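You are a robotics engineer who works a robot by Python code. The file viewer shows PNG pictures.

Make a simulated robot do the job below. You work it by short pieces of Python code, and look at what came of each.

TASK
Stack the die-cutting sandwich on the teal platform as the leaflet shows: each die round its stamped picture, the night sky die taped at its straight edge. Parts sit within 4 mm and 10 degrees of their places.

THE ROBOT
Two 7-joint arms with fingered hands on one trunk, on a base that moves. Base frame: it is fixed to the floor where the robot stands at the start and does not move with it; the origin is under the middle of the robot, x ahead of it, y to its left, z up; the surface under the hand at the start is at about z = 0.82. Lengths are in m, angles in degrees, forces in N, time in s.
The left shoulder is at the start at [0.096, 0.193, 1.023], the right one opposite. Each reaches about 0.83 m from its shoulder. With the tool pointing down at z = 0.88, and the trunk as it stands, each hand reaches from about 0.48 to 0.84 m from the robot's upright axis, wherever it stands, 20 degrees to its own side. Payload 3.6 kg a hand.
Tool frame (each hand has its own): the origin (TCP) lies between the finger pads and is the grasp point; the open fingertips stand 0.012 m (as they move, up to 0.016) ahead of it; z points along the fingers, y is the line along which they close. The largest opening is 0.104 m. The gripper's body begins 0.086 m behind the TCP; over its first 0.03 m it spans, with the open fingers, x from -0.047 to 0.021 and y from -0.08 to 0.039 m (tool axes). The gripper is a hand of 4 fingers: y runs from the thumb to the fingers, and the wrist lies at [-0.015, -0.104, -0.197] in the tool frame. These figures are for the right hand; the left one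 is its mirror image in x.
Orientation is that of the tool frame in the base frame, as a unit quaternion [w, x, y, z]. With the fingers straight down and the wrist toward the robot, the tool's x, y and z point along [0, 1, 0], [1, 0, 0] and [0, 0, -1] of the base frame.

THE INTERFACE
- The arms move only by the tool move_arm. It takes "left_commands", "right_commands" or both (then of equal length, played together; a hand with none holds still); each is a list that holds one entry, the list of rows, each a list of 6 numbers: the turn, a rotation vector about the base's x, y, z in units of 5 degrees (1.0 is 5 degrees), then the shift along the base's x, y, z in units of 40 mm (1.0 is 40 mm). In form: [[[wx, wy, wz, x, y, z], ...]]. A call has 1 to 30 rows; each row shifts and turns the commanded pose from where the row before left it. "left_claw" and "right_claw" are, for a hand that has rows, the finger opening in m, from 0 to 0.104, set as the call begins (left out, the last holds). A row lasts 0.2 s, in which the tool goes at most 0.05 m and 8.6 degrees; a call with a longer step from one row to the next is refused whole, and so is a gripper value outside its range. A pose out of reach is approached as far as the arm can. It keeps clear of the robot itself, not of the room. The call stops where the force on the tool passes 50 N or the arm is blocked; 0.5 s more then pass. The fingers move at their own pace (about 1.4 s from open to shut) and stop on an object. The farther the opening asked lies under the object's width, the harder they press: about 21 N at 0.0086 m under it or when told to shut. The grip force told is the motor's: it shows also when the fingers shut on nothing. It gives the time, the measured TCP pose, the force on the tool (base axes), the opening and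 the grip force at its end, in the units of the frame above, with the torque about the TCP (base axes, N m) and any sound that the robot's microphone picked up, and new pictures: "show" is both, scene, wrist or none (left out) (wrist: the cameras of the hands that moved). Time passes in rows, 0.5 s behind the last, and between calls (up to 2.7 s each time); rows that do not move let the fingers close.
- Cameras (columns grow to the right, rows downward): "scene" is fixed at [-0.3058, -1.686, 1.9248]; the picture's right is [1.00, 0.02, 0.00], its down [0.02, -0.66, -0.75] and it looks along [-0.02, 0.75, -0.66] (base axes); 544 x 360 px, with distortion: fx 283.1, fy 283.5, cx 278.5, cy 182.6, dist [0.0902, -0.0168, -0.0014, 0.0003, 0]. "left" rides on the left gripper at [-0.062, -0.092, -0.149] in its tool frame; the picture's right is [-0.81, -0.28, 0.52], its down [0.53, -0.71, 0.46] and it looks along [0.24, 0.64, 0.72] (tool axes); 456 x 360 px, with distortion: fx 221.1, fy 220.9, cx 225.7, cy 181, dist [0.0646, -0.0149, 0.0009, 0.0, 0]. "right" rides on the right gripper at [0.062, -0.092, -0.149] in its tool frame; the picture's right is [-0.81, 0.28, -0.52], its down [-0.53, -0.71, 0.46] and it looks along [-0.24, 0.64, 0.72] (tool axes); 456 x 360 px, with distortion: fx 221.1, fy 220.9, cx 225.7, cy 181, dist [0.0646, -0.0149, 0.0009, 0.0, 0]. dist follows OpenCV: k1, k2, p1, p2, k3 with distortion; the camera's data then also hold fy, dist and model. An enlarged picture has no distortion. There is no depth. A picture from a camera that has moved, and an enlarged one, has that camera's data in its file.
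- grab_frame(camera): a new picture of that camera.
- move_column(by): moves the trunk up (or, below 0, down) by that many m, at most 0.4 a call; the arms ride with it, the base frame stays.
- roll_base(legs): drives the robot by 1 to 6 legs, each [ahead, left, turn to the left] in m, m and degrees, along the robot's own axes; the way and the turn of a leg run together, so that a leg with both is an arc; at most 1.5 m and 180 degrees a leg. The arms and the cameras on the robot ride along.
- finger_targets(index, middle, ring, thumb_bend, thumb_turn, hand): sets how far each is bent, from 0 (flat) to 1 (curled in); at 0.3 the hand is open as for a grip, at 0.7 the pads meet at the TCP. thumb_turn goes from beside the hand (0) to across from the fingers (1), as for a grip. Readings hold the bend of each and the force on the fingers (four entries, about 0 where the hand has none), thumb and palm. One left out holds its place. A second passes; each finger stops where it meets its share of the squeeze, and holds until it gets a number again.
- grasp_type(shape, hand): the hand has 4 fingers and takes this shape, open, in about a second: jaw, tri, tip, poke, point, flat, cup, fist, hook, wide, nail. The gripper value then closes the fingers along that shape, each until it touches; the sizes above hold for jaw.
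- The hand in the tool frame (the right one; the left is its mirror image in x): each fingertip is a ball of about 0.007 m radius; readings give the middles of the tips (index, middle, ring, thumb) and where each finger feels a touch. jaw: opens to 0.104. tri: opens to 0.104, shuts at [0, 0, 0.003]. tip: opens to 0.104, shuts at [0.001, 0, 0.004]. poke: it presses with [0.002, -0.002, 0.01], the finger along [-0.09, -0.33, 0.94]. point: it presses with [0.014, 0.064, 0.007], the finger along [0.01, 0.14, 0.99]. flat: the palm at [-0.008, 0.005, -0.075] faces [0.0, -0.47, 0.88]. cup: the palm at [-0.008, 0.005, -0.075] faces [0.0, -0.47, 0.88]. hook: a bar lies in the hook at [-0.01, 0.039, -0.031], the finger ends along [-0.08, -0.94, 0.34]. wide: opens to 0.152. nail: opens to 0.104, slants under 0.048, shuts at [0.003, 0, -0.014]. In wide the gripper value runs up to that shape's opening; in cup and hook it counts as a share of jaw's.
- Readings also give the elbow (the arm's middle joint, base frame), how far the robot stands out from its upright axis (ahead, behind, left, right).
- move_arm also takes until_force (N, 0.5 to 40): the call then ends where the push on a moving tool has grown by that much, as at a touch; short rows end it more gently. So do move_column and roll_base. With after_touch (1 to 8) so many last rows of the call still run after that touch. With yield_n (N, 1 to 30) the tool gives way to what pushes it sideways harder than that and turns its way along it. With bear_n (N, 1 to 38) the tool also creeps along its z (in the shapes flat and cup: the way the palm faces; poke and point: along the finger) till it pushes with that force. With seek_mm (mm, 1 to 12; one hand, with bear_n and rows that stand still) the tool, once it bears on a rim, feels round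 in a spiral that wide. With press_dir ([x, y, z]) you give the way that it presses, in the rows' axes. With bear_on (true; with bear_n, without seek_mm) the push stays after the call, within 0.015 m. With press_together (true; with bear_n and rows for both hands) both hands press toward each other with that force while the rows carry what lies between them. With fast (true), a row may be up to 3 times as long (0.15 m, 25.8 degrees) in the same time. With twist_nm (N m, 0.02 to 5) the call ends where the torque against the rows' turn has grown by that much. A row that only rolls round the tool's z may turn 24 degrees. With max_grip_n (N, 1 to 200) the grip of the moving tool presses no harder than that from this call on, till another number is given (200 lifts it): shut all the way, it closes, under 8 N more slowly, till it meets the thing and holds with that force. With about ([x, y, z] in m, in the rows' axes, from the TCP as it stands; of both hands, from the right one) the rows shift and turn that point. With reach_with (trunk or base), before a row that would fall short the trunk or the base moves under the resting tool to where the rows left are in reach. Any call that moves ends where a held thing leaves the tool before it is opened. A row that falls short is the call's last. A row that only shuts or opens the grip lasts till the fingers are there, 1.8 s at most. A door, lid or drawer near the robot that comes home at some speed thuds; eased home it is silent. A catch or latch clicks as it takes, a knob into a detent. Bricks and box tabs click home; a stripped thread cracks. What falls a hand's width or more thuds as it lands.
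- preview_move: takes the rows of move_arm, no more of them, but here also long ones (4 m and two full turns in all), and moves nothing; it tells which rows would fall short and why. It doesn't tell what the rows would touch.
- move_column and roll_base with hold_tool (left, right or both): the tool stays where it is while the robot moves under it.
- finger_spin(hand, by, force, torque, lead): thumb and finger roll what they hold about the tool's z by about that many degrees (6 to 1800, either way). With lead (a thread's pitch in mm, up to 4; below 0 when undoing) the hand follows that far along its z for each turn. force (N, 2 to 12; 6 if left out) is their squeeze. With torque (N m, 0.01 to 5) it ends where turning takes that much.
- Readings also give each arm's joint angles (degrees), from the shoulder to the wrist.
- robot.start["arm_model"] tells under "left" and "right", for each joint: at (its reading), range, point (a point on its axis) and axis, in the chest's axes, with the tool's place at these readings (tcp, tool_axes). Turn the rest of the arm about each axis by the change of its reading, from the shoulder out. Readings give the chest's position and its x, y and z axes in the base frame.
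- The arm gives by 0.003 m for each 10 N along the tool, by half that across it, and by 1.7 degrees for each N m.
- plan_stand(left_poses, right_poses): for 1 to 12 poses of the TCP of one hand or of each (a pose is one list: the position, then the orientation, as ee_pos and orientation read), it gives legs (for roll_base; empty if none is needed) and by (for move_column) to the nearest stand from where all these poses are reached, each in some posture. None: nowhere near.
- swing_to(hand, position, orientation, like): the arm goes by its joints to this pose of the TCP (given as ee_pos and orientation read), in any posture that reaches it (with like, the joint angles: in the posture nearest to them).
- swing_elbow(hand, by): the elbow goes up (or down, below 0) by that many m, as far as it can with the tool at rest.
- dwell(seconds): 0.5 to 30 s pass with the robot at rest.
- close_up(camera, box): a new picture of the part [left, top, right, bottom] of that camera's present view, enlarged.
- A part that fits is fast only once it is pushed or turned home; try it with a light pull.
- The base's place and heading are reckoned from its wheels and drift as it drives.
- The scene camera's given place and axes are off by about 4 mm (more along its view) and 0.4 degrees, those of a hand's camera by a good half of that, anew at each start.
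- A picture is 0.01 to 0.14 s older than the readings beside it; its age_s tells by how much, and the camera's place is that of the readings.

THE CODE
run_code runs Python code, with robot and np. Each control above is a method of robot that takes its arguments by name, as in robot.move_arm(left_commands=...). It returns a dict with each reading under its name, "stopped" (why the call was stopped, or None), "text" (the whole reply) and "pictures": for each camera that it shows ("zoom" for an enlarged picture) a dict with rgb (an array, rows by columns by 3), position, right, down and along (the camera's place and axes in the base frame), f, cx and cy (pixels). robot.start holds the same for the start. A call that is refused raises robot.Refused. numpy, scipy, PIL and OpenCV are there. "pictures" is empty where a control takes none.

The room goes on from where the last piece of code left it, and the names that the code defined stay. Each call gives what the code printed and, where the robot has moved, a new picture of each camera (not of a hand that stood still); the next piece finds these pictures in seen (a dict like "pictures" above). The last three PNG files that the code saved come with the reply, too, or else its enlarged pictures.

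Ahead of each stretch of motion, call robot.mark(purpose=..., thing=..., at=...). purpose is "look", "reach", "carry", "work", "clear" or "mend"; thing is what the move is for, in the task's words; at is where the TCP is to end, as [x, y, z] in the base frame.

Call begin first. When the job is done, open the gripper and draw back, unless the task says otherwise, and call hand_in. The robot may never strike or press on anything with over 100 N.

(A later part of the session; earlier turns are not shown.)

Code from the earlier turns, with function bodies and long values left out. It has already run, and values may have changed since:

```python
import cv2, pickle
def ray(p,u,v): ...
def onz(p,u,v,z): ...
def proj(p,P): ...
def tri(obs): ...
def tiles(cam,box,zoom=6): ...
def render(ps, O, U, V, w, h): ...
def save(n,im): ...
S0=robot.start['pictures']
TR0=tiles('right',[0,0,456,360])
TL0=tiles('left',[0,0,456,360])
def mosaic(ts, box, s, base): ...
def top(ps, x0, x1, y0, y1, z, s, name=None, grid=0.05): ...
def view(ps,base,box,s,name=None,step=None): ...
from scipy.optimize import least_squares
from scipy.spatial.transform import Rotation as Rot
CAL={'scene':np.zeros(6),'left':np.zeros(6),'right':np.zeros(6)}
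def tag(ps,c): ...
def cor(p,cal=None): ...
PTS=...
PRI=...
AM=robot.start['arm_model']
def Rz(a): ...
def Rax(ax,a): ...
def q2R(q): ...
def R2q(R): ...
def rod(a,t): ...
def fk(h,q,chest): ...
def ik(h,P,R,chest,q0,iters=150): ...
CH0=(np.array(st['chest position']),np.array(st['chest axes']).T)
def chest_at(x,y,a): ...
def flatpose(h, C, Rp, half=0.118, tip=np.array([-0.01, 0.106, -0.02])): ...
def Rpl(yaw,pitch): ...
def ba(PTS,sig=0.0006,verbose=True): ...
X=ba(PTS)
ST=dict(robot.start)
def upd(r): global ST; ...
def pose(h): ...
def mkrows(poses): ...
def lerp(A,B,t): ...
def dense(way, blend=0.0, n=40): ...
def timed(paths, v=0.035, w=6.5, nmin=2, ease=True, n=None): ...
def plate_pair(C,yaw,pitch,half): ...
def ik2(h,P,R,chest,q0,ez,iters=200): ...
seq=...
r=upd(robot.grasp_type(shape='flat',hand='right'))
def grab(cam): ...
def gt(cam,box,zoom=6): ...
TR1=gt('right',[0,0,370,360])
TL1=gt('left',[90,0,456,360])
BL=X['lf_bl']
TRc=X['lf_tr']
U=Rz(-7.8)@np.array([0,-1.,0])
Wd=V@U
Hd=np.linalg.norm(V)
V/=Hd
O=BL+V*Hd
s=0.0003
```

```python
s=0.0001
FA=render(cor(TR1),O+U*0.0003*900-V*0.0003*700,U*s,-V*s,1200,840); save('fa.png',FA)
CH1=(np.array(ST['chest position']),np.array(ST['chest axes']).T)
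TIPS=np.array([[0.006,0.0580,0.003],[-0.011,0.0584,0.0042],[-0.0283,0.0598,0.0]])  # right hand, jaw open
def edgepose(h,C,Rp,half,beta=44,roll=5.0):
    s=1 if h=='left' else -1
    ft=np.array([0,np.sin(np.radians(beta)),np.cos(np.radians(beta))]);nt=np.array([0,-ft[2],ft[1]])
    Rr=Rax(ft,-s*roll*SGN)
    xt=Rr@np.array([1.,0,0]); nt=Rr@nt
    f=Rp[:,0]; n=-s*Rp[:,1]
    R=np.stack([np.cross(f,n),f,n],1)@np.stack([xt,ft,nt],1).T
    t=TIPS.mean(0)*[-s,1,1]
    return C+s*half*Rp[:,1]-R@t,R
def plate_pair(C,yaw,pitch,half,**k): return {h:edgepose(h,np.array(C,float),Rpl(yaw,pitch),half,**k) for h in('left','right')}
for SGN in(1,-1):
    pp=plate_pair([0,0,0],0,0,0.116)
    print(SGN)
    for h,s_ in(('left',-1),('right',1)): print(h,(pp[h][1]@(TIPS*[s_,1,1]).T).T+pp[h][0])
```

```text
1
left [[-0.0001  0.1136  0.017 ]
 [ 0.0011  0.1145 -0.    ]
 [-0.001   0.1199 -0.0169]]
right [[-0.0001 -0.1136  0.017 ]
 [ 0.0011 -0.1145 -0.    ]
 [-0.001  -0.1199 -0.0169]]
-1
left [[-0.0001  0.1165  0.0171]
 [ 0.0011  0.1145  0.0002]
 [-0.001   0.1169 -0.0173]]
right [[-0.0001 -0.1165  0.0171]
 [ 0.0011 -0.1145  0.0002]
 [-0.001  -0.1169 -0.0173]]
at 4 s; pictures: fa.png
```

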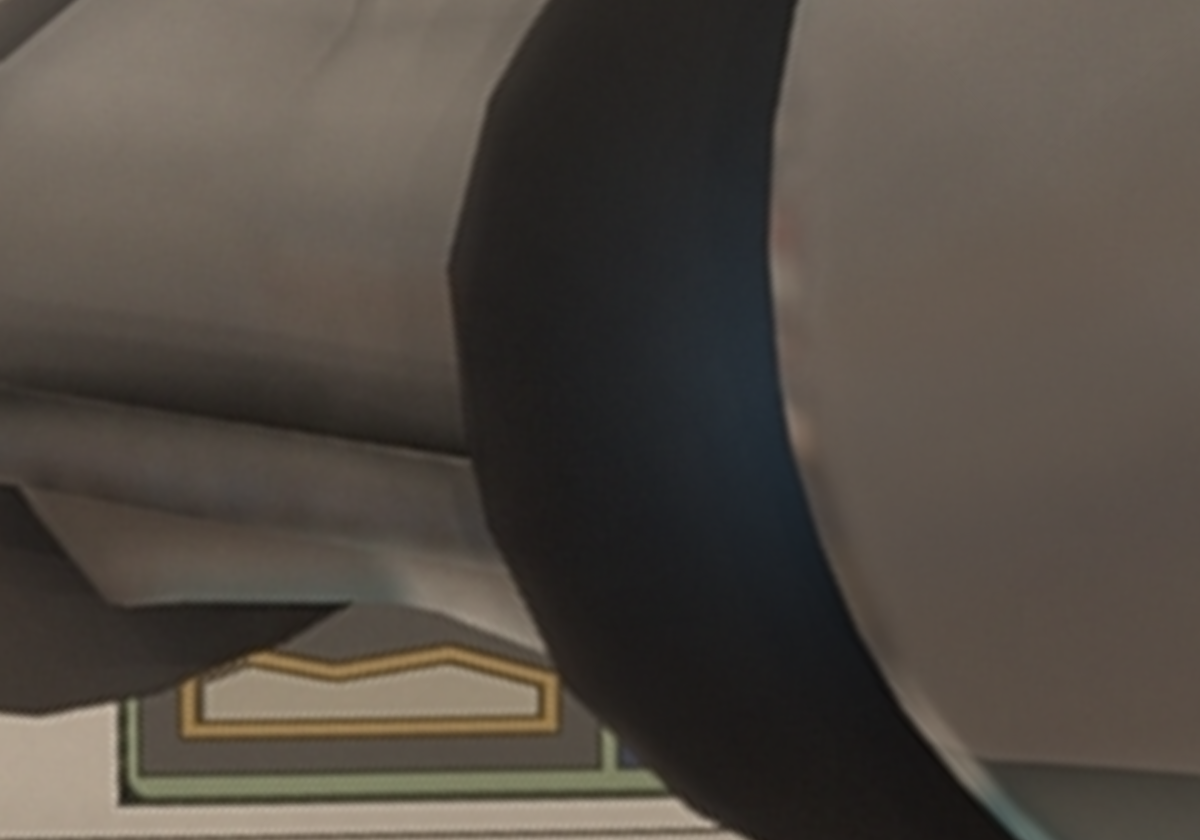

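```python
SGN=-1
seq=[plate_pair([0.64,0.0,1.05],-7.8,20,0.14),plate_pair([0.67,0.012,0.945],-7.8,5,0.135),plate_pair([0.716,0.005,0.93],-7.8,0,0.116),plate_pair([0.805,-0.007,0.93],-7.8,0,0.116),plate_pair([0.68,-0.02,0.96],-5,30,0.116),plate_pair([0.62,-0.02,0.93],-3,60,0.116),plate_pair([0.57,-0.03,0.9],-2.8,90,0.116),plate_pair([0.57,-0.03,0.835],-2.8,90,0.116)]
for h in('left','right'):
    q=np.array([120,50,-60,110,50,-50,100.])
    for s,ez in zip(seq,[1.05,0.96,0.95,0.95,1.03,1.08,1.12,1.08]):
        q,ep,er,pts=ik2(h,*s[h],CH1,q,ez); print(h,np.round(q),'%.3f %.1f'%(ep,er),'elbow',np.round(pts[3],2),'wrist',np.round(pts[5],2))
print(seq[0])
```

```text
left [ 98.  53. -59. 122.  29. -60. 153.] 0.000 0.0 elbow [0.27 0.43 1.05] wrist [0.42 0.19 1.13]
left [ 71.  48. -55. 110. -18. -37. 172.] 0.000 0.0 elbow [0.24 0.41 0.95] wrist [0.44 0.2  0.96]
left [ 67.  35. -48.  96. -30. -28. 172.] 0.000 0.0 elbow [0.25 0.35 0.91] wrist [0.48 0.18 0.92]
left [ 77.  21. -46.  69. -34. -15. 172.] 0.000 0.0 elbow [0.31 0.29 0.93] wrist [0.57 0.16 0.92]
left [ 99.  41. -67. 110.  27. -64. 156.] 0.000 0.0 elbow [0.32 0.38 1.03] wrist [0.47 0.14 1.08]
left [111.  37. -70. 102.  62. -82. 152.] 0.000 0.0 elbow [0.34 0.36 1.08] wrist [0.49 0.12 1.15]
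left [121.  28. -82.  79.  92. -92. 144.] 0.000 0.0 elbow [0.37 0.31 1.12] wrist [0.57 0.11 1.16]
left [113.  28. -81.  79.  86. -88. 143.] 0.000 0.0 elbow [0.37 0.31 1.08] wrist [0.57 0.11 1.09]
right [102.  45. -65. 130.  17. -88. 169.] 0.000 0.0 elbow [ 0.31 -0.4   1.05] wrist [ 0.38 -0.13  1.13]
right [ 71.  37. -62. 117. -28. -69. 172.] 0.000 0.0 elbow [ 0.26 -0.36  0.92] wrist [ 0.39 -0.11  0.96]
right [ 66.  27. -53. 102. -39. -55. 172.] 0.000 0.0 elbow [ 0.26 -0.31  0.89] wrist [ 0.44 -0.1   0.92]
right [ 73.  18. -46.  79. -40. -39. 172.] 0.000 0.0 elbow [ 0.29 -0.27  0.9 ] wrist [ 0.53 -0.11  0.92]
right [ 98.  43. -68. 115.  22. -74. 165.] 0.000 0.0 elbow [ 0.31 -0.39  1.03] wrist [ 0.44 -0.14  1.08]
right [110.  43. -70. 107.  61. -84. 157.] 0.000 0.0 elbow [ 0.32 -0.38  1.08] wrist [ 0.48 -0.15  1.15]
right [121.  37. -82.  85.  93. -92. 146.] 0.000 0.0 elbow [ 0.34 -0.36  1.12] wrist [ 0.56 -0.17  1.16]
right [112.  37. -81.  86.  86. -87. 145.] 0.000 0.0 elbow [ 0.34 -0.36  1.08] wrist [ 0.56 -0.17  1.09]
{'left': (array([0.619 , 0.1044, 1.0783]), array([[-0.3494,  0.7227,  0.5963],
       [-0.0401,  0.6243, -0.7802],
       [-0.9361, -0.2965, -0.1891]])), 'right': (array([ 0.5917, -0.0949,  1.0783]), array([[ 0.3257,  0.5282,  0.7841],
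       [-0.1326, -0.7957,  0.5911],
       [ 0.9361, -0.2965, -0.1891]]))}
at 4 s; pictures: none, as the robot has not moved
```

```python
hv=plate_pair([0.68,0.0,1.09],0,30,0.14)
q,ep,er,pts=ik2('right',*hv['right'],CH1,[100,45,-65,120,30,-70,150],1.04); print(q,ep,er,hv['right'][0])
robot.mark(purpose='reach',thing='orange plate',at=[0.66,0.13,0.95])
upd(robot.grasp_type(shape='jaw',hand='left'));upd(robot.grasp_type(shape='jaw',hand='right'))
def brief(r=None,hs=('left','right')):
    if r is not None and r.get('stopped'): print('STOPPED',r['stopped'])
    for h in hs:
        print(h,'pos',ST[h+'_ee_pos'],'F',ST[h+'_contact_force'],'open',ST[h+'_opening'],'grip',ST[h+'_finger_force'],'ff',ST[h+'_finger forces'],'\n   q',ST[h+'_joint angles'],'elbow',ST[h+'_elbow'])
    print('clock',ST['clock'],'base',ST['robot x, y, heading'],'chest',ST['chest position'])
r=upd(robot.swing_to(hand='right',position=hv['right'][0].tolist(),orientation=R2q(hv['right'][1]),like=q.tolist())); print(r['text'])
```

```text
[ 99.785   35.6235 -42.432  110.9585  35.8612 -85.8652 141.0013] 7.906280656973501e-11 1.1401294167604525e-08 [ 0.6505 -0.1005  1.1239]
clock: 11.2
left_ee_pos: [0.5697, 0.1182, 1.1501]
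left_orientation: [-0.001, 0.707, 0.707, 0.0]
left_contact_force: [-0.9, -0.2, -0.5]
left_wrist_torque: [0.06, 0.0, -0.04]
left_opening: 0.0981
left_finger_force: 0.0
left_shape: jaw
left_bend: [0.3, 0.3, 0.3, 0.34, 0.97]
left_finger forces: [0.0, 0.0, 0.0, 0.0, 0.0, 0.0]
left_fingertips: [[-0.0055, 0.0575, 0.003], [0.011, 0.0587, 0.0043], [0.0273, 0.0589, 0.0003], [-0.0005, -0.0602, 0.0018]]
left_joint angles: [121.7, 25.6, -44.2, 93.5, 55.3, -115.3, 46.2]
left_elbow: [0.3694, 0.3101, 1.1408]
right_ee_pos: [0.6507, -0.1004, 1.1236]
right_orientation: [-0.344, 0.794, 0.153, 0.477]
right_contact_force: [0.8, 0.5, 0.1]
right_wrist_torque: [0.02, 0.02, 0.01]
right_opening: 0.0952
right_finger_force: 0.0
right_shape: jaw
right_bend: [0.31, 0.3, 0.3, 0.35, 0.97]
right_finger forces: [0.0, 0.0, 0.1, 0.0, 0.1, 0.0]
right_fingertips: [[0.0059, 0.0596, 0.0029], [-0.0103, 0.0592, 0.0041], [-0.0275, 0.0593, -0.0009], [0.0012, -0.0596, 0.0012]]
right_joint angles: [148.4, 46.8, -106.1, 111.0, 51.6, -56.9, 171.7]
right_elbow: [0.2913, -0.4007, 1.2181]
trunk travel left (down, up): [-0.35, 0.186]
robot x, y, heading: [0.0024, -0.0014, 0.0]
stands out: [0.7, 0.273, 0.386, 0.471]
chest position: [0.062, 0.0001, 1.1292]
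chest axes: [[0.8521, 0.0, -0.5233], [0.0, 1.0, 0.0], [0.5233, 0.0, 0.8521]]
at 11 s; pictures: scene, right, left
```

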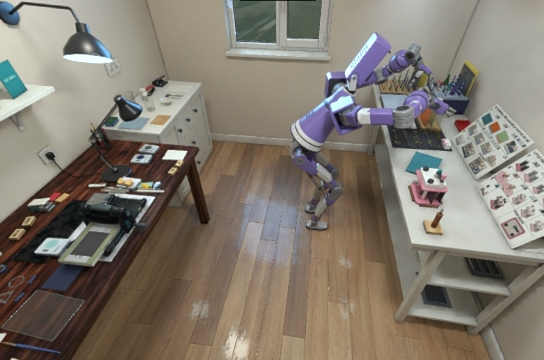

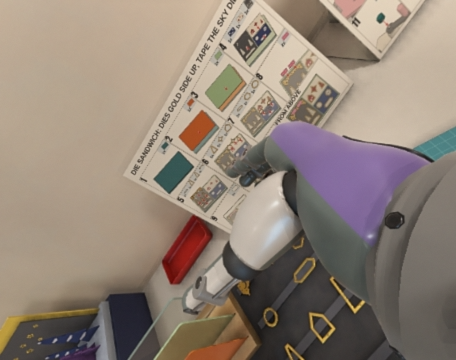

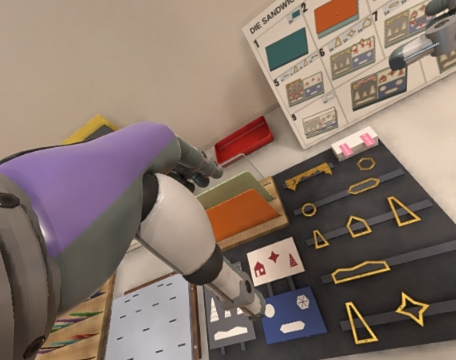

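```python
R2=grab('right'); TR2=gt('right',[110,0,400,360])
s=0.0001
FA=render(cor(TR2),O+U*0.0003*900-V*0.0003*700,U*s,-V*s,1200,840); save('fa.png',FA)
VIEWS={'R0':TR0,'R1':TR1,'R2':TR2,'L0':TL0,'L1':TL1}
OBS=[]   # list of dict view-> normalized xy (nominal camera), plus group
def gray(im):
    g=cv2.cvtColor(im,cv2.COLOR_RGB2GRAY).astype(np.float32); return g
def match(ref,others,O,U,V,w,h,mask=None,group=None,nmax=60,win=21,srch=25,thr=0.85):
    ims={k:gray(render(cor(VIEWS[k]),O,U,V,w,h)) for k in [ref]+others}
    g=cv2.GaussianBlur(ims[ref],(0,0),1.0)
    m=cv2.erode((ims[ref]>0).astype(np.uint8),np.ones((2*win+3,2*win+3),np.uint8),borderValue=0)
    if mask is not None: m=m*mask
    pts=cv2.goodFeaturesToTrack(g,nmax,0.03,win,mask=m,blockSize=9).reshape(-1,2)
    def nxy(k,i,j):
        p=cor(VIEWS[k][0]); P=O+i*np.asarray(U)+j*np.asarray(V)-p['position']
        return np.array([P@p['right'],P@p['down']])/(P@p['along'])
    out=[]
    for i,j in np.round(pts).astype(int):
        T=g[j-win:j+win+1,i-win:i+win+1]; o={ref:nxy(ref,i,j)}
        for k in others:
            a,b=j-win-srch,i-win-srch
            if a<0 or b<0: continue
            S=ims[k][a:j+win+srch+1,b:i+win+srch+1]
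            if S.shape!=(2*(win+srch)+1,)*2 or (S==0).mean()>0.02: continue
            c=cv2.matchTemplate(cv2.GaussianBlur(S,(0,0),1.0),T,cv2.TM_CCOEFF_NORMED); _,mx,_,(x,y)=cv2.minMaxLoc(c)
            if mx<thr or x in(0,2*srch) or y in(0,2*srch): continue
            dx=0.5*(c[y,x-1]-c[y,x+1])/(c[y,x-1]-2*c[y,x]+c[y,x+1]);dy=0.5*(c[y-1,x]-c[y+1,x])/(c[y-1,x]-2*c[y,x]+c[y+1,x])
            o[k]=nxy(k,i+x+dx-srch,j+y+dy-srch)
        if len(o)>1: out.append((o,group))
    return out
s=0.0004
OBS+=match('R2',['R0','R1','L0','L1'],O,U*s,-V*s,int(Wd/s),int(Hd/s),nmax=120,win=16)
print(len(OBS))
s=0.0003;x1,y1=0.81,0.4;w,h=int(0.55/s),int(0.38/s)
im=render(cor(TL1),[x1,y1,0.839],[0,-s,0],[-s,0,0],w,h).astype(int)
gold=((im[...,0]>140)&(im[...,2]<0.62*im[...,0])&(im[...,1]>0.6*im[...,0])).astype(np.uint8)
gold[:,:int((y1-0.105)/s)]*=0; gold[:int((x1-0.70)/s),int((y1+0.05)/s):]=0
mk=cv2.dilate(gold,np.ones((5,5),np.uint8))
ob=match('L1',['L0','R0','R1','R2'],np.array([x1,y1,0.839]),np.array([0,-s,0]),np.array([-s,0,0]),w,h,mask=mk,group='die',nmax=60,win=14,thr=0.9);print(len(ob));OBS+=ob
STAND={k:0 for k in VIEWS}
def ba2(OBS,sig=0.0004,vs=(0.0003,0.0004),verbose=True):
    ks=sorted({k for o,g in OBS for k in o}); ns=max(STAND[k] for k in ks)
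    pi=np.array([i for i,(o,g) in enumerate(OBS) for k in o]); vi=np.array([ks.index(k) for o,g in OBS for k in o]); xy=np.array([o[k] for o,g in OBS for k in o])
    d0=np.c_[xy,np.ones(len(xy))];d0/=np.linalg.norm(d0,axis=1)[:,None]
    groups={g:[i for i,(o,gg) in enumerate(OBS) if gg==g] for g in {g for o,g in OBS if g}}
    def solve(x):
        cal={'left':x[:6],'right':x[6:12]};dv=x[12:12+6*len(ks)].reshape(-1,6);sd=np.r_[np.zeros(3),x[12+6*len(ks):]].reshape(-1,3)
        Os=[];Rs=[]
        for j,k in enumerate(ks):
            p=VIEWS[k][0];c=cal[p['cam']]+dv[j];R=np.stack([p['right'],p['down'],p['along']],1)
            o=p['position']+R@c[:3];R=R@Rot.from_rotvec(c[3:]).as_matrix()
            t=sd[STAND[k]];Rt=rod(np.array([0,0,1.]),t[2]);Os.append(Rt@o+[t[0],t[1],0]);Rs.append(Rt@R)
        Os=np.array(Os)[vi];d=np.einsum('nij,nj->ni',np.array(Rs)[vi],d0)
        M=np.eye(3)-d[:,:,None]*d[:,None,:];A=np.zeros((len(OBS),3,3));b=np.zeros((len(OBS),3))
        np.add.at(A,pi,M);np.add.at(b,pi,np.einsum('nij,nj->ni',M,Os))
        P=np.linalg.solve(A,b[...,None])[...,0];q=P[pi]-Os
        e=np.cross(d,q/np.linalg.norm(q,axis=1)[:,None])
        return P,e,dv,sd
    def res(x):
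        P,e,dv,sd=solve(x)
        r=[e.ravel()/sig,x[:6]/PRI['left'],x[6:12]/PRI['right'],(dv/np.repeat(vs,3)).ravel(),sd.ravel()/0.03]
        for g,ix in groups.items(): r.append((P[ix,2]-np.median(P[ix,2]))/0.0004)
        return np.concatenate(r)
    s=least_squares(res,np.r_[CAL['left'],CAL['right'],np.zeros(6*len(ks)+3*ns)],loss='cauchy',f_scale=2.5,x_scale=0.001)
    P,e,dv,sd=solve(s.x); C=np.linalg.inv(s.jac.T@s.jac)
    CAL['left']=s.x[:6].copy();CAL['right']=s.x[6:12].copy()
    if verbose:
        print('left',CAL['left'],np.sqrt(np.diag(C))[:6]);print('right',CAL['right'],np.sqrt(np.diag(C))[6:12])
        for j,k in enumerate(ks): print(k,(vi==j).sum(),'med err %.5f'%np.median(np.linalg.norm(e[vi==j],axis=1)),dv[j])
        for g,ix in groups.items(): print(g,np.median(P[ix,2]),np.std(P[ix,2]))
        if ns: print('stands',sd)
    return P
P=ba2(OBS)
```

```text
81
60
left [ 0.0018 -0.0002  0.0024 -0.004  -0.0024  0.0006] [0.0012 0.001  0.002  0.0011 0.0011 0.0014]
right [ 0.0018  0.002  -0.0024  0.0015 -0.002  -0.0013] [0.0006 0.0006 0.002  0.0004 0.0007 0.0013]
L0 62 med err 0.00027 [ 0.0009  0.0002  0.0003  0.0007 -0.0052  0.0001]
L1 82 med err 0.00026 [-0.0005 -0.0002 -0.0002 -0.0009  0.0002 -0.0001]
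R0 110 med err 0.00022 [-0.0003 -0.0001  0.0003 -0.0003 -0.0007  0.0003]
R1 119 med err 0.00015 [ 0.0003 -0.      0.0001  0.0002  0.0004 -0.0005]
R2 98 med err 0.00033 [-0.      0.0001 -0.0007  0.0001  0.0001  0.0001]
die 0.8373862775245018 0.04696729143766135
at 17 s; pictures: fa.png
```

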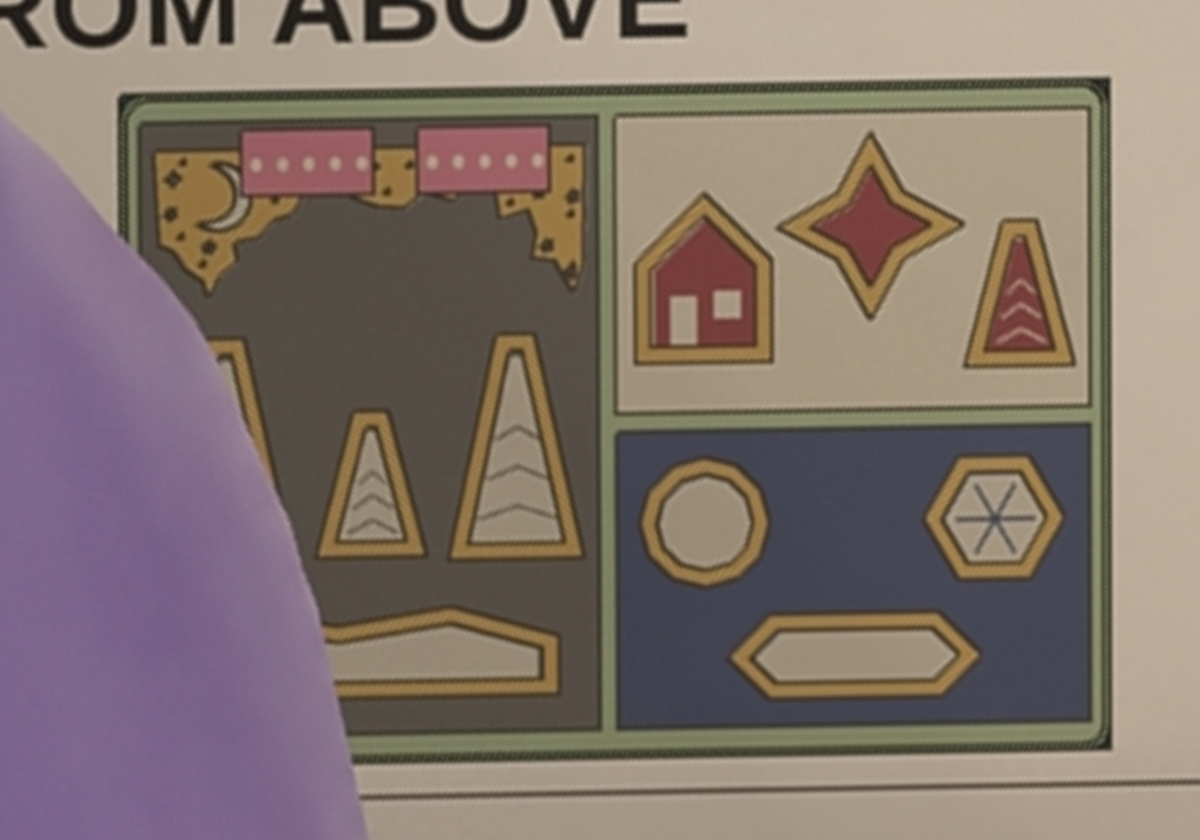

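```python
P=ba2(OBS,vs=(0.0005,0.002))
for k,T in VIEWS.items():
    print(k,np.ptp([t['position'] for t in T],axis=0),np.ptp([t['along'] for t in T],axis=0),T[0]['position'],T[0]['along'],T[0]['age_s'])
print(S0['left']['position'],S0['left']['along'])
# leaflet layout by homography from platform corners
src=np.float32([[119,96],[1110,78],[1111,748],[120,767]]);dst=np.float32([[-111,77],[111,77],[111,-77],[-111,-77]])
H=cv2.getPerspectiveTransform(src,dst)
f=lambda *p: np.round(cv2.perspectiveTransform(np.float32([p]),H)[0],1).tolist()
print('grey',f((140,125),(598,116),(601,730)));print('white',f((616,116),(1089,108),(1090,404),(616,412)));print('blue',f((617,432),(1090,424),(1091,720),(618,729)))
print('tape1',f((242,131),(373,129),(373,193),(242,195)),'tape2',f((418,128),(549,126),(549,190),(418,192)))
print('sky',f((153,153),(585,145)),'house',f((704,192),(634,365),(773,362)),'star',f((871,131),(777,228),(964,223),(871,319)))
```

```text
left [ 0.0006 -0.0007  0.0026 -0.0043 -0.0024  0.002 ] [0.0011 0.0012 0.002  0.0019 0.0024 0.0022]
right [ 0.0014  0.002  -0.0023  0.0012 -0.0014 -0.0009] [0.0006 0.0007 0.002  0.0013 0.0015 0.0019]
L0 62 med err 0.00036 [ 0.0034  0.      0.      0.0002 -0.0091  0.0018]
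L1 82 med err 0.00029 [-0.0004 -0.      0.0001 -0.0011  0.0017 -0.0012]
R0 110 med err 0.00022 [-0.0002 -0.0001  0.0002 -0.0007 -0.001   0.0002]
R1 119 med err 0.00015 [ 0.0002  0.0001 -0.      0.0002  0.0004 -0.0004]
R2 98 med err 0.00032 [-0.      0.0001 -0.0004  0.0008  0.0002 -0.    ]
die 0.8363075835663756 0.048929786861696974
R0 [0. 0. 0.] [0. 0. 0.] [ 0.2994 -0.2043  1.2032] [ 0.6449 -0.2432 -0.7245] 0.021
R1 [0. 0. 0.] [0. 0. 0.] [ 0.2996 -0.2033  1.3029] [ 0.643  -0.2434 -0.7261] 0.037
R2 [0.     0.0001 0.    ] [0.     0.0001 0.    ] [ 0.5317 -0.144   1.2597] [ 0.7219  0.0611 -0.6893] 0.041
L0 [0. 0. 0.] [0. 0. 0.] [0.4757 0.0543 1.1999] [ 0.6447  0.2432 -0.7246] 0.042
L1 [0. 0. 0.] [0. 0. 0.] [0.4773 0.0542 1.2996] [ 0.6433  0.2464 -0.7249] 0.025
[0.4757 0.0543 1.1999] [ 0.6447  0.2432 -0.7246]
grey [[-106.30000305175781, 70.30000305175781], [-3.799999952316284, 70.4000015258789], [-3.299999952316284, -70.5999984741211]]
white [[0.20000000298023224, 70.30000305175781], [106.30000305175781, 70.19999694824219], [106.4000015258789, 2.200000047683716], [0.10000000149011612, 2.299999952316284]]
blue [[0.4000000059604645, -2.200000047683716], [106.4000015258789, -2.4000000953674316], [106.5, -70.5], [0.5, -70.5]]
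tape1 [[-83.5, 68.5], [-54.20000076293945, 68.4000015258789], [-54.20000076293945, 53.70000076293945], [-83.5, 53.79999923706055]] tape2 [[-44.099998474121094, 68.4000015258789], [-14.800000190734863, 68.30000305175781], [-14.800000190734863, 53.599998474121094], [-44.099998474121094, 53.70000076293945]]
sky [[-103.4000015258789, 63.79999923706055], [-6.699999809265137, 63.79999923706055]] house [[19.899999618530273, 52.5], [4.199999809265137, 13.100000381469727], [35.29999923706055, 13.199999809265137]] star [[57.400001525878906, 65.80000305175781], [36.29999923706055, 43.900001525878906], [78.19999694824219, 44.29999923706055], [57.29999923706055, 22.600000381469727]]
at 17 s; pictures: none, as the robot has not moved
```

```python
def ba2(OBS,sig=0.0004,vs=(0.0004,0.001),verbose=True):
    ks=sorted({k for o,g in OBS for k in o}); ns=max(STAND[k] for k in ks)
    pi=np.array([i for i,(o,g) in enumerate(OBS) for k in o]); vi=np.array([ks.index(k) for o,g in OBS for k in o]); xy=np.array([o[k] for o,g in OBS for k in o])
    d0=np.c_[xy,np.ones(len(xy))];d0/=np.linalg.norm(d0,axis=1)[:,None]
    groups={g:np.array([i for i,(o,gg) in enumerate(OBS) if gg==g and len({VIEWS[k][0]['cam'] for k in o})>1]) for g in {g for o,g in OBS if g}}
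    def solve(x):
        cal={'left':x[:6],'right':x[6:12]};dv=x[12:12+6*len(ks)].reshape(-1,6);sd=np.r_[np.zeros(3),x[12+6*len(ks):]].reshape(-1,3)
        Os=[];Rs=[]
        for j,k in enumerate(ks):
            p=VIEWS[k][0];c=cal[p['cam']]+dv[j];R=np.stack([p['right'],p['down'],p['along']],1)
            o=p['position']+R@c[:3];R=R@Rot.from_rotvec(c[3:]).as_matrix()
            t=sd[STAND[k]];Rt=rod(np.array([0,0,1.]),t[2]);Os.append(Rt@o+[t[0],t[1],0]);Rs.append(Rt@R)
        Os=np.array(Os)[vi];d=np.einsum('nij,nj->ni',np.array(Rs)[vi],d0)
        M=np.eye(3)-d[:,:,None]*d[:,None,:];A=np.zeros((len(OBS),3,3));b=np.zeros((len(OBS),3))
        np.add.at(A,pi,M);np.add.at(b,pi,np.einsum('nij,nj->ni',M,Os))
        P=np.linalg.solve(A,b[...,None])[...,0];q=P[pi]-Os
        e=np.cross(d,q/np.linalg.norm(q,axis=1)[:,None])
        return P,e,dv,sd
    rob=lambda r:np.sign(r)*2.5*np.sqrt(np.log1p((r/2.5)**2))
    def res(x):
        P,e,dv,sd=solve(x)
        r=[rob(e.ravel()/sig),x[:6]/PRI['left'],x[6:12]/PRI['right'],(dv/np.repeat(vs,3)).ravel(),sd.ravel()/0.03]
        for g,ix in groups.items():
            if len(ix): r.append(rob((P[ix,2]-np.median(P[ix,2]))/0.0005))
        return np.concatenate(r)
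    s=least_squares(res,np.r_[CAL['left'],CAL['right'],np.zeros(6*len(ks)+3*ns)],x_scale=0.001)
    P,e,dv,sd=solve(s.x); C=np.linalg.inv(s.jac.T@s.jac)
    CAL['left']=s.x[:6].copy();CAL['right']=s.x[6:12].copy()
    if verbose:
        print('left',CAL['left'],np.sqrt(np.diag(C))[:6]);print('right',CAL['right'],np.sqrt(np.diag(C))[6:12])
        for j,k in enumerate(ks): print(k,(vi==j).sum(),'med err %.5f'%np.median(np.linalg.norm(e[vi==j],axis=1)),dv[j])
        for g,ix in groups.items(): print(g,len(ix),np.median(P[ix,2]),np.std(P[ix,2]))
        if ns: print('stands',sd)
    return P
OBS=[(o,g) for (o,g),p in zip(OBS,P) if (g!='die' or abs(p[2]-0.837)<0.004) and set(o)!={'L0','L1'}]
P=ba2(OBS)
PTS2={k:v for k,v in PTS.items()}
for n in ['rk_nr','rk_nrb','wc_fr','o_slot','g_slot','c_slot','sky_tl','tree_l','tb_nr']: print(n,tri([(cor(p),u,v) for p,u,v in PTS[n] if p['cam']!='scene']))
```

```text
left [ 0.0015  0.0002  0.0028 -0.0043 -0.0034  0.0002] [0.0009 0.001  0.0015 0.0012 0.0014 0.0018]
right [ 0.0017  0.0021 -0.0025  0.0011 -0.0018 -0.0017] [0.0005 0.0006 0.0015 0.0007 0.001  0.0017]
L0 55 med err 0.00020 [ 0.     -0.0001  0.0006 -0.0002 -0.001   0.0001]
L1 75 med err 0.00024 [ 0.      0.0001 -0.0005 -0.      0.0007 -0.0001]
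R0 110 med err 0.00023 [-0.0002 -0.      0.0003 -0.0006 -0.001   0.0001]
R1 119 med err 0.00016 [ 0.0003 -0.      0.      0.0001  0.0004 -0.0005]
R2 98 med err 0.00032 [-0.      0.0001 -0.0004  0.0006  0.0005  0.0002]
die 53 0.8363144649960884 0.00018081533370527646
rk_nr (array([0.682 , 0.1125, 0.8472]), [array([-3.4,  0.4]), array([-0. , -2.4])])
rk_nrb (array([0.6818, 0.1118, 0.8279]), [array([-2. ,  0.2]), array([-0. , -1.3])])
wc_fr (array([0.6545, 0.1203, 0.8361]), [array([-3.8,  0.3]), array([ 0.1, -2.5])])
o_slot (array([0.7021, 0.1184, 0.8472]), [array([-5.4,  0.9]), array([-0.1, -4. ])])
g_slot (array([0.7477, 0.1125, 0.8455]), [array([-1.9,  0.3]), array([-0.1, -1.4])])
c_slot (array([0.7928, 0.1075, 0.8452]), [array([-1.5,  0.3]), array([-0.2, -1.2])])
sky_tl (array([0.7796, 0.072 , 0.8366]), [array([-2.3,  0.7]), array([-0.2, -2. ])])
tree_l (array([ 0.5888, -0.0451,  0.8364]), [array([-1.3,  0.4]), array([-0. , -1.6])])
tb_nr (array([ 0.7483, -0.1263,  0.8546]), [array([-1. ,  0.6]), array([-0. , -1.8])])
at 17 s; pictures: none, as the robot has not moved
```

```python
def leg_to(x,y,a):
    bx,by,ba_=ST['robot x, y, heading']; th=np.radians(a-ba_)
    d=(Rz(-ba_)@[x-bx,y-by,0])[:2]
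    if abs(th)>1e-4:
        Vm=np.array([[np.sin(th),-(1-np.cos(th))],[1-np.cos(th),np.sin(th)]])/th; d=np.linalg.solve(Vm,d)
    return [float(d[0]),float(d[1]),float(a-ba_)]
robot.mark(purpose='reach',thing='orange plate',at=[0.66,0.13,0.95])
lg=leg_to(0.0,0.29,-7);print(lg)
r=upd(robot.roll_base(legs=[lg])); print(r['text'])
```

```text
[-0.020197627047468872, 0.2908908429506318, -7.0]
clock: 20.0
left_ee_pos: [0.5799, 0.3362, 1.1501]
left_orientation: [-0.001, 0.75, 0.662, 0.0]
left_contact_force: [0.2, 1.0, -0.1]
left_wrist_torque: [0.02, 0.01, -0.02]
left_opening: 0.0981
left_finger_force: 0.1
left_shape: jaw
left_bend: [0.3, 0.3, 0.3, 0.34, 0.97]
left_finger forces: [0.0, 0.0, 0.0, 0.0, 0.0, 0.0]
left_fingertips: [[-0.0055, 0.0575, 0.003], [0.011, 0.0587, 0.0043], [0.0273, 0.0589, 0.0003], [-0.0005, -0.0602, 0.0018]]
left_joint angles: [121.7, 25.6, -44.2, 93.5, 55.3, -115.3, 46.2]
left_elbow: [0.4061, 0.5533, 1.1404]
right_ee_pos: [0.6333, 0.1098, 1.1232]
right_orientation: [-0.313, 0.802, 0.103, 0.499]
right_contact_force: [-0.2, -0.3, -0.1]
right_wrist_torque: [0.01, 0.0, 0.0]
right_opening: 0.0952
right_finger_force: 0.1
right_shape: jaw
right_bend: [0.31, 0.3, 0.3, 0.35, 0.97]
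right_finger forces: [0.1, 0.1, 0.0, 0.0, 0.0, 0.0]
right_fingertips: [[0.0059, 0.0596, 0.0029], [-0.0103, 0.0592, 0.0041], [-0.0275, 0.0593, -0.0009], [0.0012, -0.0596, 0.0012]]
right_joint angles: [148.4, 46.7, -106.1, 111.0, 51.6, -56.9, 171.5]
right_elbow: [0.2406, -0.1433, 1.2142]
trunk travel left (down, up): [-0.351, 0.185]
robot x, y, heading: [0.0001, 0.2946, -7.0]
stands out: [0.7, 0.273, 0.386, 0.471]
chest position: [0.0631, 0.2851, 1.1289]
chest axes: [[0.8453, -0.1073, -0.5235], [0.1261, 0.992, 0.0004], [0.5192, -0.0663, 0.852]]
at 20 s; pictures: scene, right, left
```

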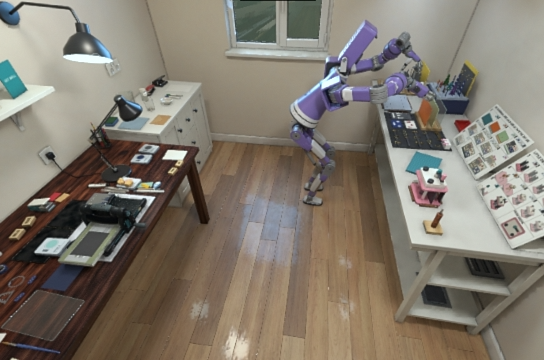

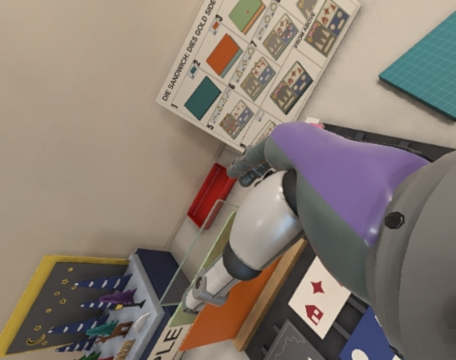

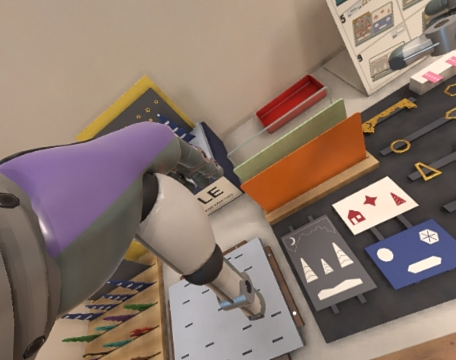

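```python
L3=grab('left');R3=grab('right')
VIEWS['L3']=gt('left',[220,0,456,345]);VIEWS['R3']=gt('right',[150,0,456,360]);STAND['L3']=STAND['R3']=1
s=0.0004
ob=match('R2',['R3','L3','L1'],O,U*s,-V*s,int(Wd/s),int(Hd/s),nmax=80,win=16,srch=35); ob=[o for o in ob if 'R3' in o[0] or 'L3' in o[0]];print(len(ob));OBS+=ob
s=0.0003;x1,y1=0.81,0.4;w,h=int(0.55/s),int(0.38/s)
im=render(cor(TL1),[x1,y1,0.836],[0,-s,0],[-s,0,0],w,h).astype(int)
mk=np.zeros((h,w),np.uint8); 
for c,hx,hy in [((0.60,0.309),0.06,0.045),((0.628,0.178),0.025,0.048),((0.537,0.192),0.025,0.048)]:
    pts=np.array([np.array(c)+(Rz(-7.8)@[a*hx,b*hy,0])[:2] for a,b in[(1,1),(1,-1),(-1,-1),(-1,1)]]); cv2.fillPoly(mk,[np.int32(np.c_[(y1-pts[:,1])/s,(x1-pts[:,0])/s])],1)
ob=match('L1',['L3','R3','R1','L0'],np.array([x1,y1,0.836]),np.array([0,-s,0]),np.array([-s,0,0]),w,h,mask=mk,group='card',nmax=40,win=14,srch=35,thr=0.9);ob=[o for o in ob if 'R3' in o[0] or 'L3' in o[0]];print(len(ob));OBS+=ob
gold=((im[...,0]>140)&(im[...,2]<0.62*im[...,0])&(im[...,1]>0.6*im[...,0])).astype(np.uint8)
gold[:,:int((y1-0.105)/s)]*=0; gold[:int((x1-0.70)/s),int((y1+0.05)/s):]=0
ob=match('L1',['L3','R1'],np.array([x1,y1,0.836]),np.array([0,-s,0]),np.array([-s,0,0]),w,h,mask=cv2.dilate(gold,np.ones((5,5),np.uint8)),group='die',nmax=60,win=14,srch=35,thr=0.9);ob=[o for o in ob if 'L3' in o[0]];print(len(ob));OBS+=ob
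P=ba2(OBS)
V3=view(cor(VIEWS['L3']),cor(L3),[220,80,400,240],7,'a.png')
```

```text
24
40
21
left [ 0.0008  0.0007  0.0035 -0.0041 -0.0035  0.0004] [0.0008 0.0009 0.0015 0.001  0.0011 0.0014]
right [ 0.0014  0.0024 -0.0027  0.0011 -0.0022 -0.0019] [0.0005 0.0005 0.0015 0.0007 0.0009 0.0014]
L0 91 med err 0.00017 [ 0.0001 -0.      0.0006 -0.0006 -0.0007  0.0003]
L1 144 med err 0.00014 [-0.      0.0003 -0.0007 -0.0001  0.0011 -0.0003]
L3 61 med err 0.00011 [-0.0001 -0.0002  0.0003  0.0004 -0.0007  0.    ]
R0 110 med err 0.00023 [-0.0003 -0.      0.0004 -0.0007 -0.0009  0.0002]
R1 141 med err 0.00013 [ 0.0003 -0.      0.      0.0002  0.0003 -0.0003]
R2 122 med err 0.00025 [0.0001 0.0002 0.0002 0.0005 0.001  0.0005]
R3 38 med err 0.00006 [-0.0002 -0.0001 -0.0007  0.0001 -0.0006 -0.0005]
die 74 0.8349138800460911 0.00020456963228345857
card 15 0.8341911642153702 0.00022973397102067427
stands [[ 0.      0.      0.    ]
 [-0.0041  0.0039 -0.0023]]
at 28 s; pictures: a.png
```

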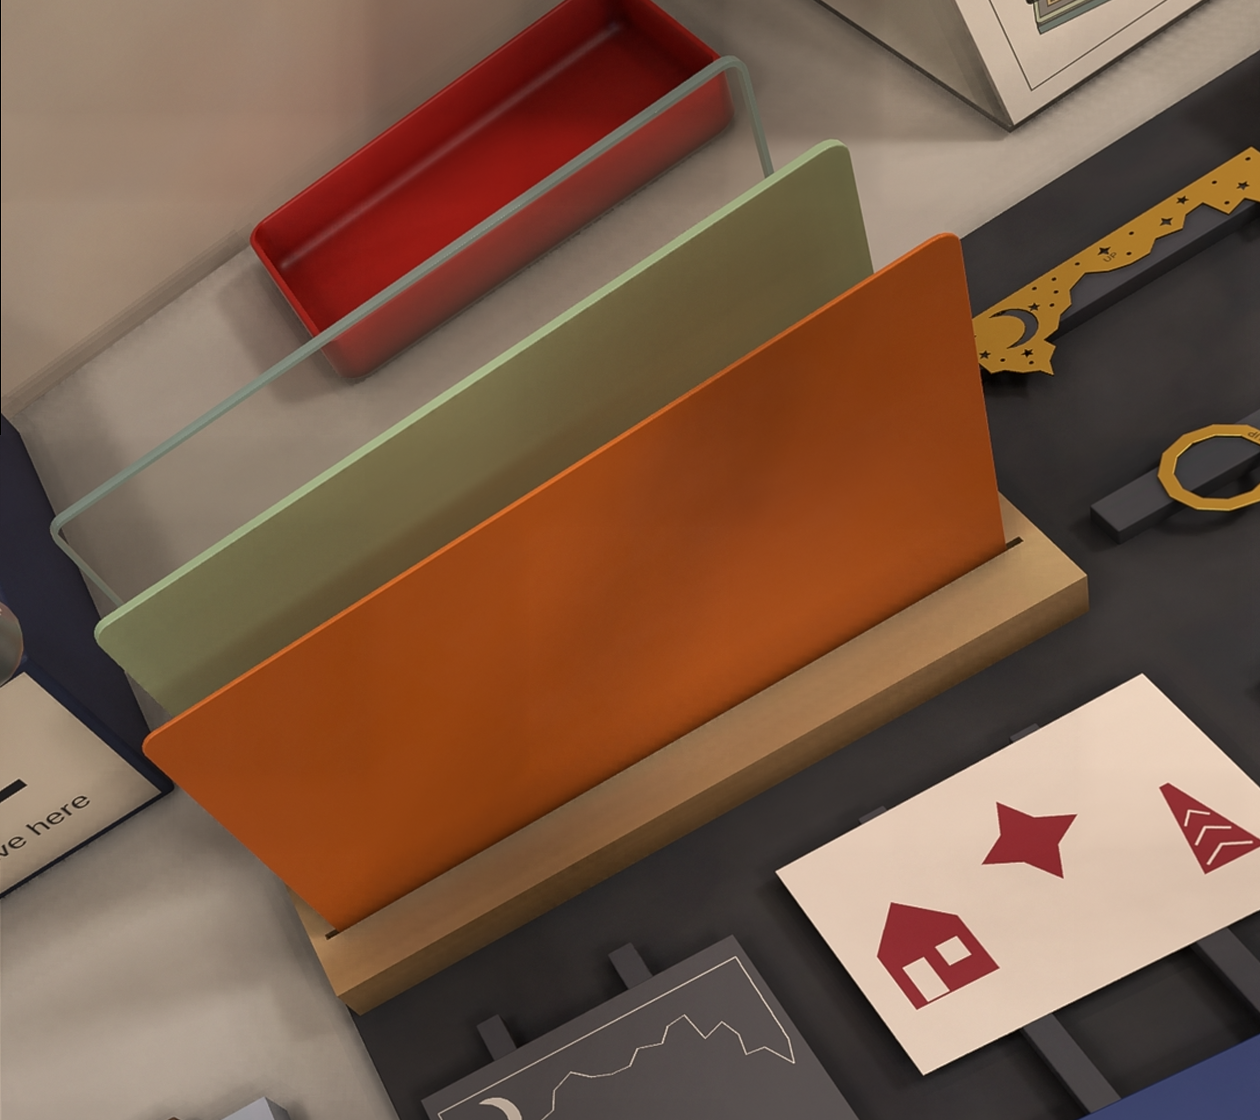

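```python
zr=0.8455
a=onz(V3,1005,548,zr);b=onz(V3,343,930,zr);print(a,b,np.linalg.norm(a-b),np.degrees(np.arctan2(*(b-a)[[1,0]]))-90)
def onplane(p,u,v,P0,n):
    o,d=ray(p,u,v); return o+d*((np.asarray(P0)-o)@n)/(d@n)
uu=(b-a)/np.linalg.norm(b-a); nn=np.array([uu[1],-uu[0],0])
for off,pp in [(0,[(959,228),(138,742)]),(0.044,[(847,136),(90,630)]),(0.089,[(744,57),(48,528)])]:
    print([onplane(V3,u,v,a+nn*off,nn) for u,v in pp])
CO=(a+b)/2+nn*0.0008; CO[2]=0.93; YA=-7.7; print(CO)
ex=Rz(YA)[:,0]
seq=[plate_pair(CO-ex*0.09+[0,0,0.08],YA,20,0.14),plate_pair(CO-ex*0.04+[0,0,0.005],YA,2,0.133),plate_pair(CO,YA,0,0.116),plate_pair(CO+[0,0,0.04],YA,0,0.116),plate_pair(CO-ex*0.06+[0,0,0.05],YA,30,0.116),plate_pair(CO-ex*0.11+[0,0,0.04],YA,60,0.116),plate_pair(CO-ex*0.14+[0,0,0.02],YA,90,0.116),plate_pair(CO-ex*0.14+[0,0,-0.09],YA,90,0.116)]
r=robot.preview_move(left_commands=[mkrows([pose('left')]+[s['left'] for s in seq])],right_commands=[mkrows([pose('right')]+[s['right'] for s in seq])]);print(r['text'])
```

```text
[0.7066 0.1184 0.8455] [0.7355 0.3404 0.8455] 0.2237992658942522 -7.424421870353385
[array([0.7067, 0.1192, 0.984 ]), array([0.7354, 0.34  , 0.9869])]
[array([0.7501, 0.1123, 0.9823]), array([0.7791, 0.3348, 0.9853])]
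[array([0.7948, 0.1065, 0.9811]), array([0.8237, 0.3289, 0.9842])]
[0.7218 0.2293 0.93  ]
every row is in reach
left fingertips at the last pose, as now bent (base frame): [[0.617, 0.362, 0.84], [0.6, 0.363, 0.839], [0.584, 0.366, 0.841], [0.607, 0.279, 0.924]]
right fingertips at the last pose, as now bent (base frame): [[0.585, 0.13, 0.84], [0.568, 0.134, 0.839], [0.551, 0.135, 0.841], [0.598, 0.213, 0.923]]
at 30 s; pictures: scene
```

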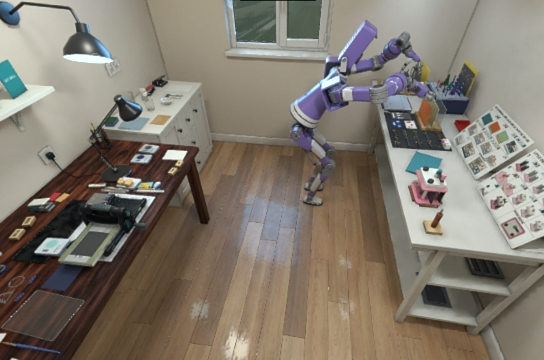

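```python
def go2(ways,blend=0.03,v=0.035,w=6.5,hold=0,n=None,**kw):
    hs=list(ways[0]); paths=[dense([pose(h)]+[wy[h] for wy in ways],blend) for h in hs]
    ts=timed(paths,v,w,n=n); args={h+'_commands':[mkrows(t)+[[0.]*6]*hold] for h,t in zip(hs,ts)}
    r=upd(robot.move_arm(**args,**kw))
    for h in hs:
        P,R=pose(h); print(h,'rows',len(ts[0])-1,'err mm',np.round((P-ways[-1][h][0])*1000,1),'deg %.2f'%np.degrees(Rot.from_matrix(R@ways[-1][h][1].T).magnitude()))
    if r['stopped']: print('STOPPED',r['stopped'])
    return r
def tipsw(h):
    P,R=pose(h); return P+np.array(ST[h+'_fingertips'])@R.T
robot.mark(purpose='reach',thing='orange plate',at=plate_pair(CO,YA,0,0.118)['left'][0].tolist())
r=go2([plate_pair(CO-ex*0.07+[0,0,0.07],YA,20,0.138),plate_pair(CO-ex*0.035+[0,0,0.015],YA,5,0.135)],blend=0.04)
brief(); print(tipsw('left'),tipsw('right'))
```

```text
left rows 19 err mm [0.5 1.7 0.7] deg 0.37
right rows 19 err mm [-1.1 -0.9  0.9] deg 0.07
left pos [0.6597, 0.3359, 0.9639] F [1.0, -0.1, 0.6] open 0.0981 grip 0.1 ff [0.0, 0.1, 0.1, 0.0, 0.0, 0.0] 
   q [50.6, 26.0, -22.8, 111.4, -7.6, -39.1, 132.4] elbow [0.2371, 0.58, 0.8587]
right pos [0.6325, 0.1439, 0.9641] F [-0.3, 0.3, -0.5] open 0.0952 grip 0.0 ff [0.0, 0.0, 0.0, 0.1, 0.0, 0.0] 
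   q [74.9, 38.2, -61.6, 110.8, -23.5, -55.7, 172.8] elbow [0.2221, -0.1042, 0.9356]
clock 34.8 base [-0.0, 0.2949, -7.0] chest [0.0619, 0.2844, 1.1291]
[[0.7069 0.3693 0.9624]
 [0.707  0.3679 0.9458]
 [0.703  0.37   0.9297]
 [0.614  0.2974 0.9717]] [[0.6701 0.0972 0.9626]
 [0.6696 0.0999 0.9466]
 [0.6644 0.0985 0.9295]
 [0.5987 0.1923 0.9727]]
at 35 s; pictures: scene, right, left
```

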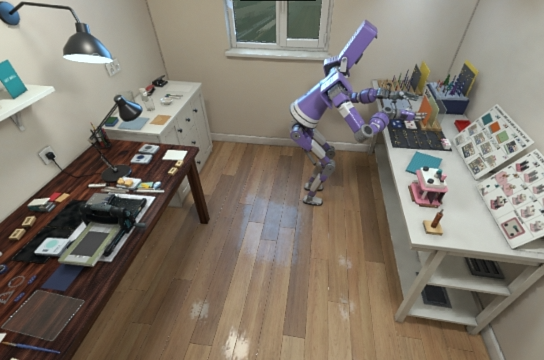

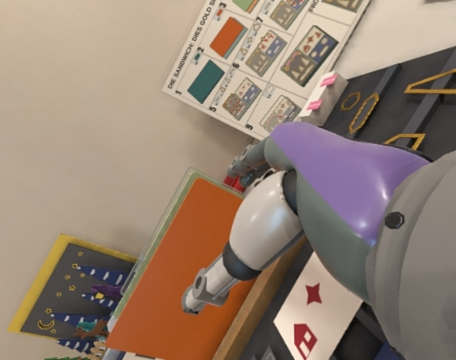

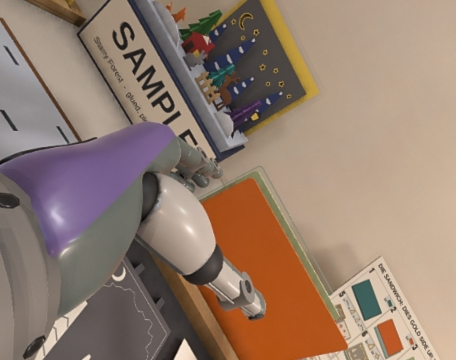

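```python
L4=grab('left');R4=grab('right')
VIEWS['L4']=gt('left',[40,130,456,360]);VIEWS['R4']=gt('right',[100,0,456,360]);STAND['L4']=STAND['R4']=1
s=0.0004
ob=match('R3',['R4','L4','R2','L3','L1'],O,U*s,-V*s,int(Wd/s),int(Hd/s),nmax=100,win=16,srch=35); ob=[o for o in ob if 'R4' in o[0] or 'L4' in o[0]];print(len(ob));OBS+=ob
s=0.0003;x1,y1=0.81,0.4;w,h=int(0.55/s),int(0.38/s)
ob=match('L3',['L4','R4','R3','L1'],np.array([x1,y1,0.835]),np.array([0,-s,0]),np.array([-s,0,0]),w,h,mask=mk,group='card',nmax=40,win=14,srch=35,thr=0.85);ob=[o for o in ob if 'R4' in o[0] or 'L4' in o[0]];print(len(ob));OBS+=ob
ob=match('L1',['R4','R1'],np.array([x1,y1,0.835]),np.array([0,-s,0]),np.array([-s,0,0]),w,h,mask=cv2.dilate(gold,np.ones((5,5),np.uint8)),group='die',nmax=60,win=14,srch=35,thr=0.85);ob=[o for o in ob if 'R4' in o[0]];print(len(ob));OBS+=ob
P=ba2(OBS)
# views on the plate's plane
def planeview(ts,C,n,w=0.28,h=0.2,s=0.0003):
    u=np.array([n[1],-n[0],0]); O_=C-u*w/2+np.array([0,0,h/2]); return render(cor(ts),O_,u*s,np.array([0,0,-s]),int(w/s),int(h/s))
Cc=CO.copy();Cc[2]=0.915
ims=[planeview(VIEWS[k],Cc-ex*0.0008,ex) for k in['L3','L4','R4','R3']]
save('a.png',np.vstack([np.hstack(ims[:2]),np.hstack(ims[2:])]))
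```

```text
45
8
7
left [ 0.0013 -0.0005  0.0029 -0.0047 -0.0038  0.0018] [0.0005 0.0006 0.0008 0.0008 0.0009 0.001 ]
right [ 0.0019  0.0019 -0.0026  0.001  -0.0025 -0.0008] [0.0003 0.0004 0.0009 0.0006 0.0006 0.0009]
L0 91 med err 0.00017 [ 0.0001 -0.0001  0.0005 -0.0003 -0.0006  0.0002]
L1 187 med err 0.00012 [ 0.0002  0.0004 -0.0005  0.0002  0.0013 -0.0004]
L3 75 med err 0.00012 [-0.0003 -0.0002  0.0003  0.     -0.0012  0.0001]
L4 28 med err 0.00011 [ 0.     -0.0001 -0.0002 -0.0002  0.0002  0.0003]
R0 110 med err 0.00024 [-0.0003 -0.0001  0.0005 -0.0008 -0.0008  0.0001]
R1 148 med err 0.00014 [ 0.0003  0.      0.0004 -0.      0.0002 -0.0005]
R2 163 med err 0.00014 [-0.      0.0004 -0.0002  0.0007  0.0011  0.0004]
R3 91 med err 0.00006 [-0.0006  0.0003 -0.0013 -0.0003 -0.001  -0.0001]
R4 58 med err 0.00008 [ 0.0006 -0.0006  0.0005  0.0004  0.0003  0.0001]
die 81 0.8367045085603327 0.0003654204474927239
card 23 0.8359901870942357 0.00020779235064309945
stands [[ 0.      0.      0.    ]
 [-0.0039  0.0025 -0.0025]]
at 44 s; pictures: a.png
```

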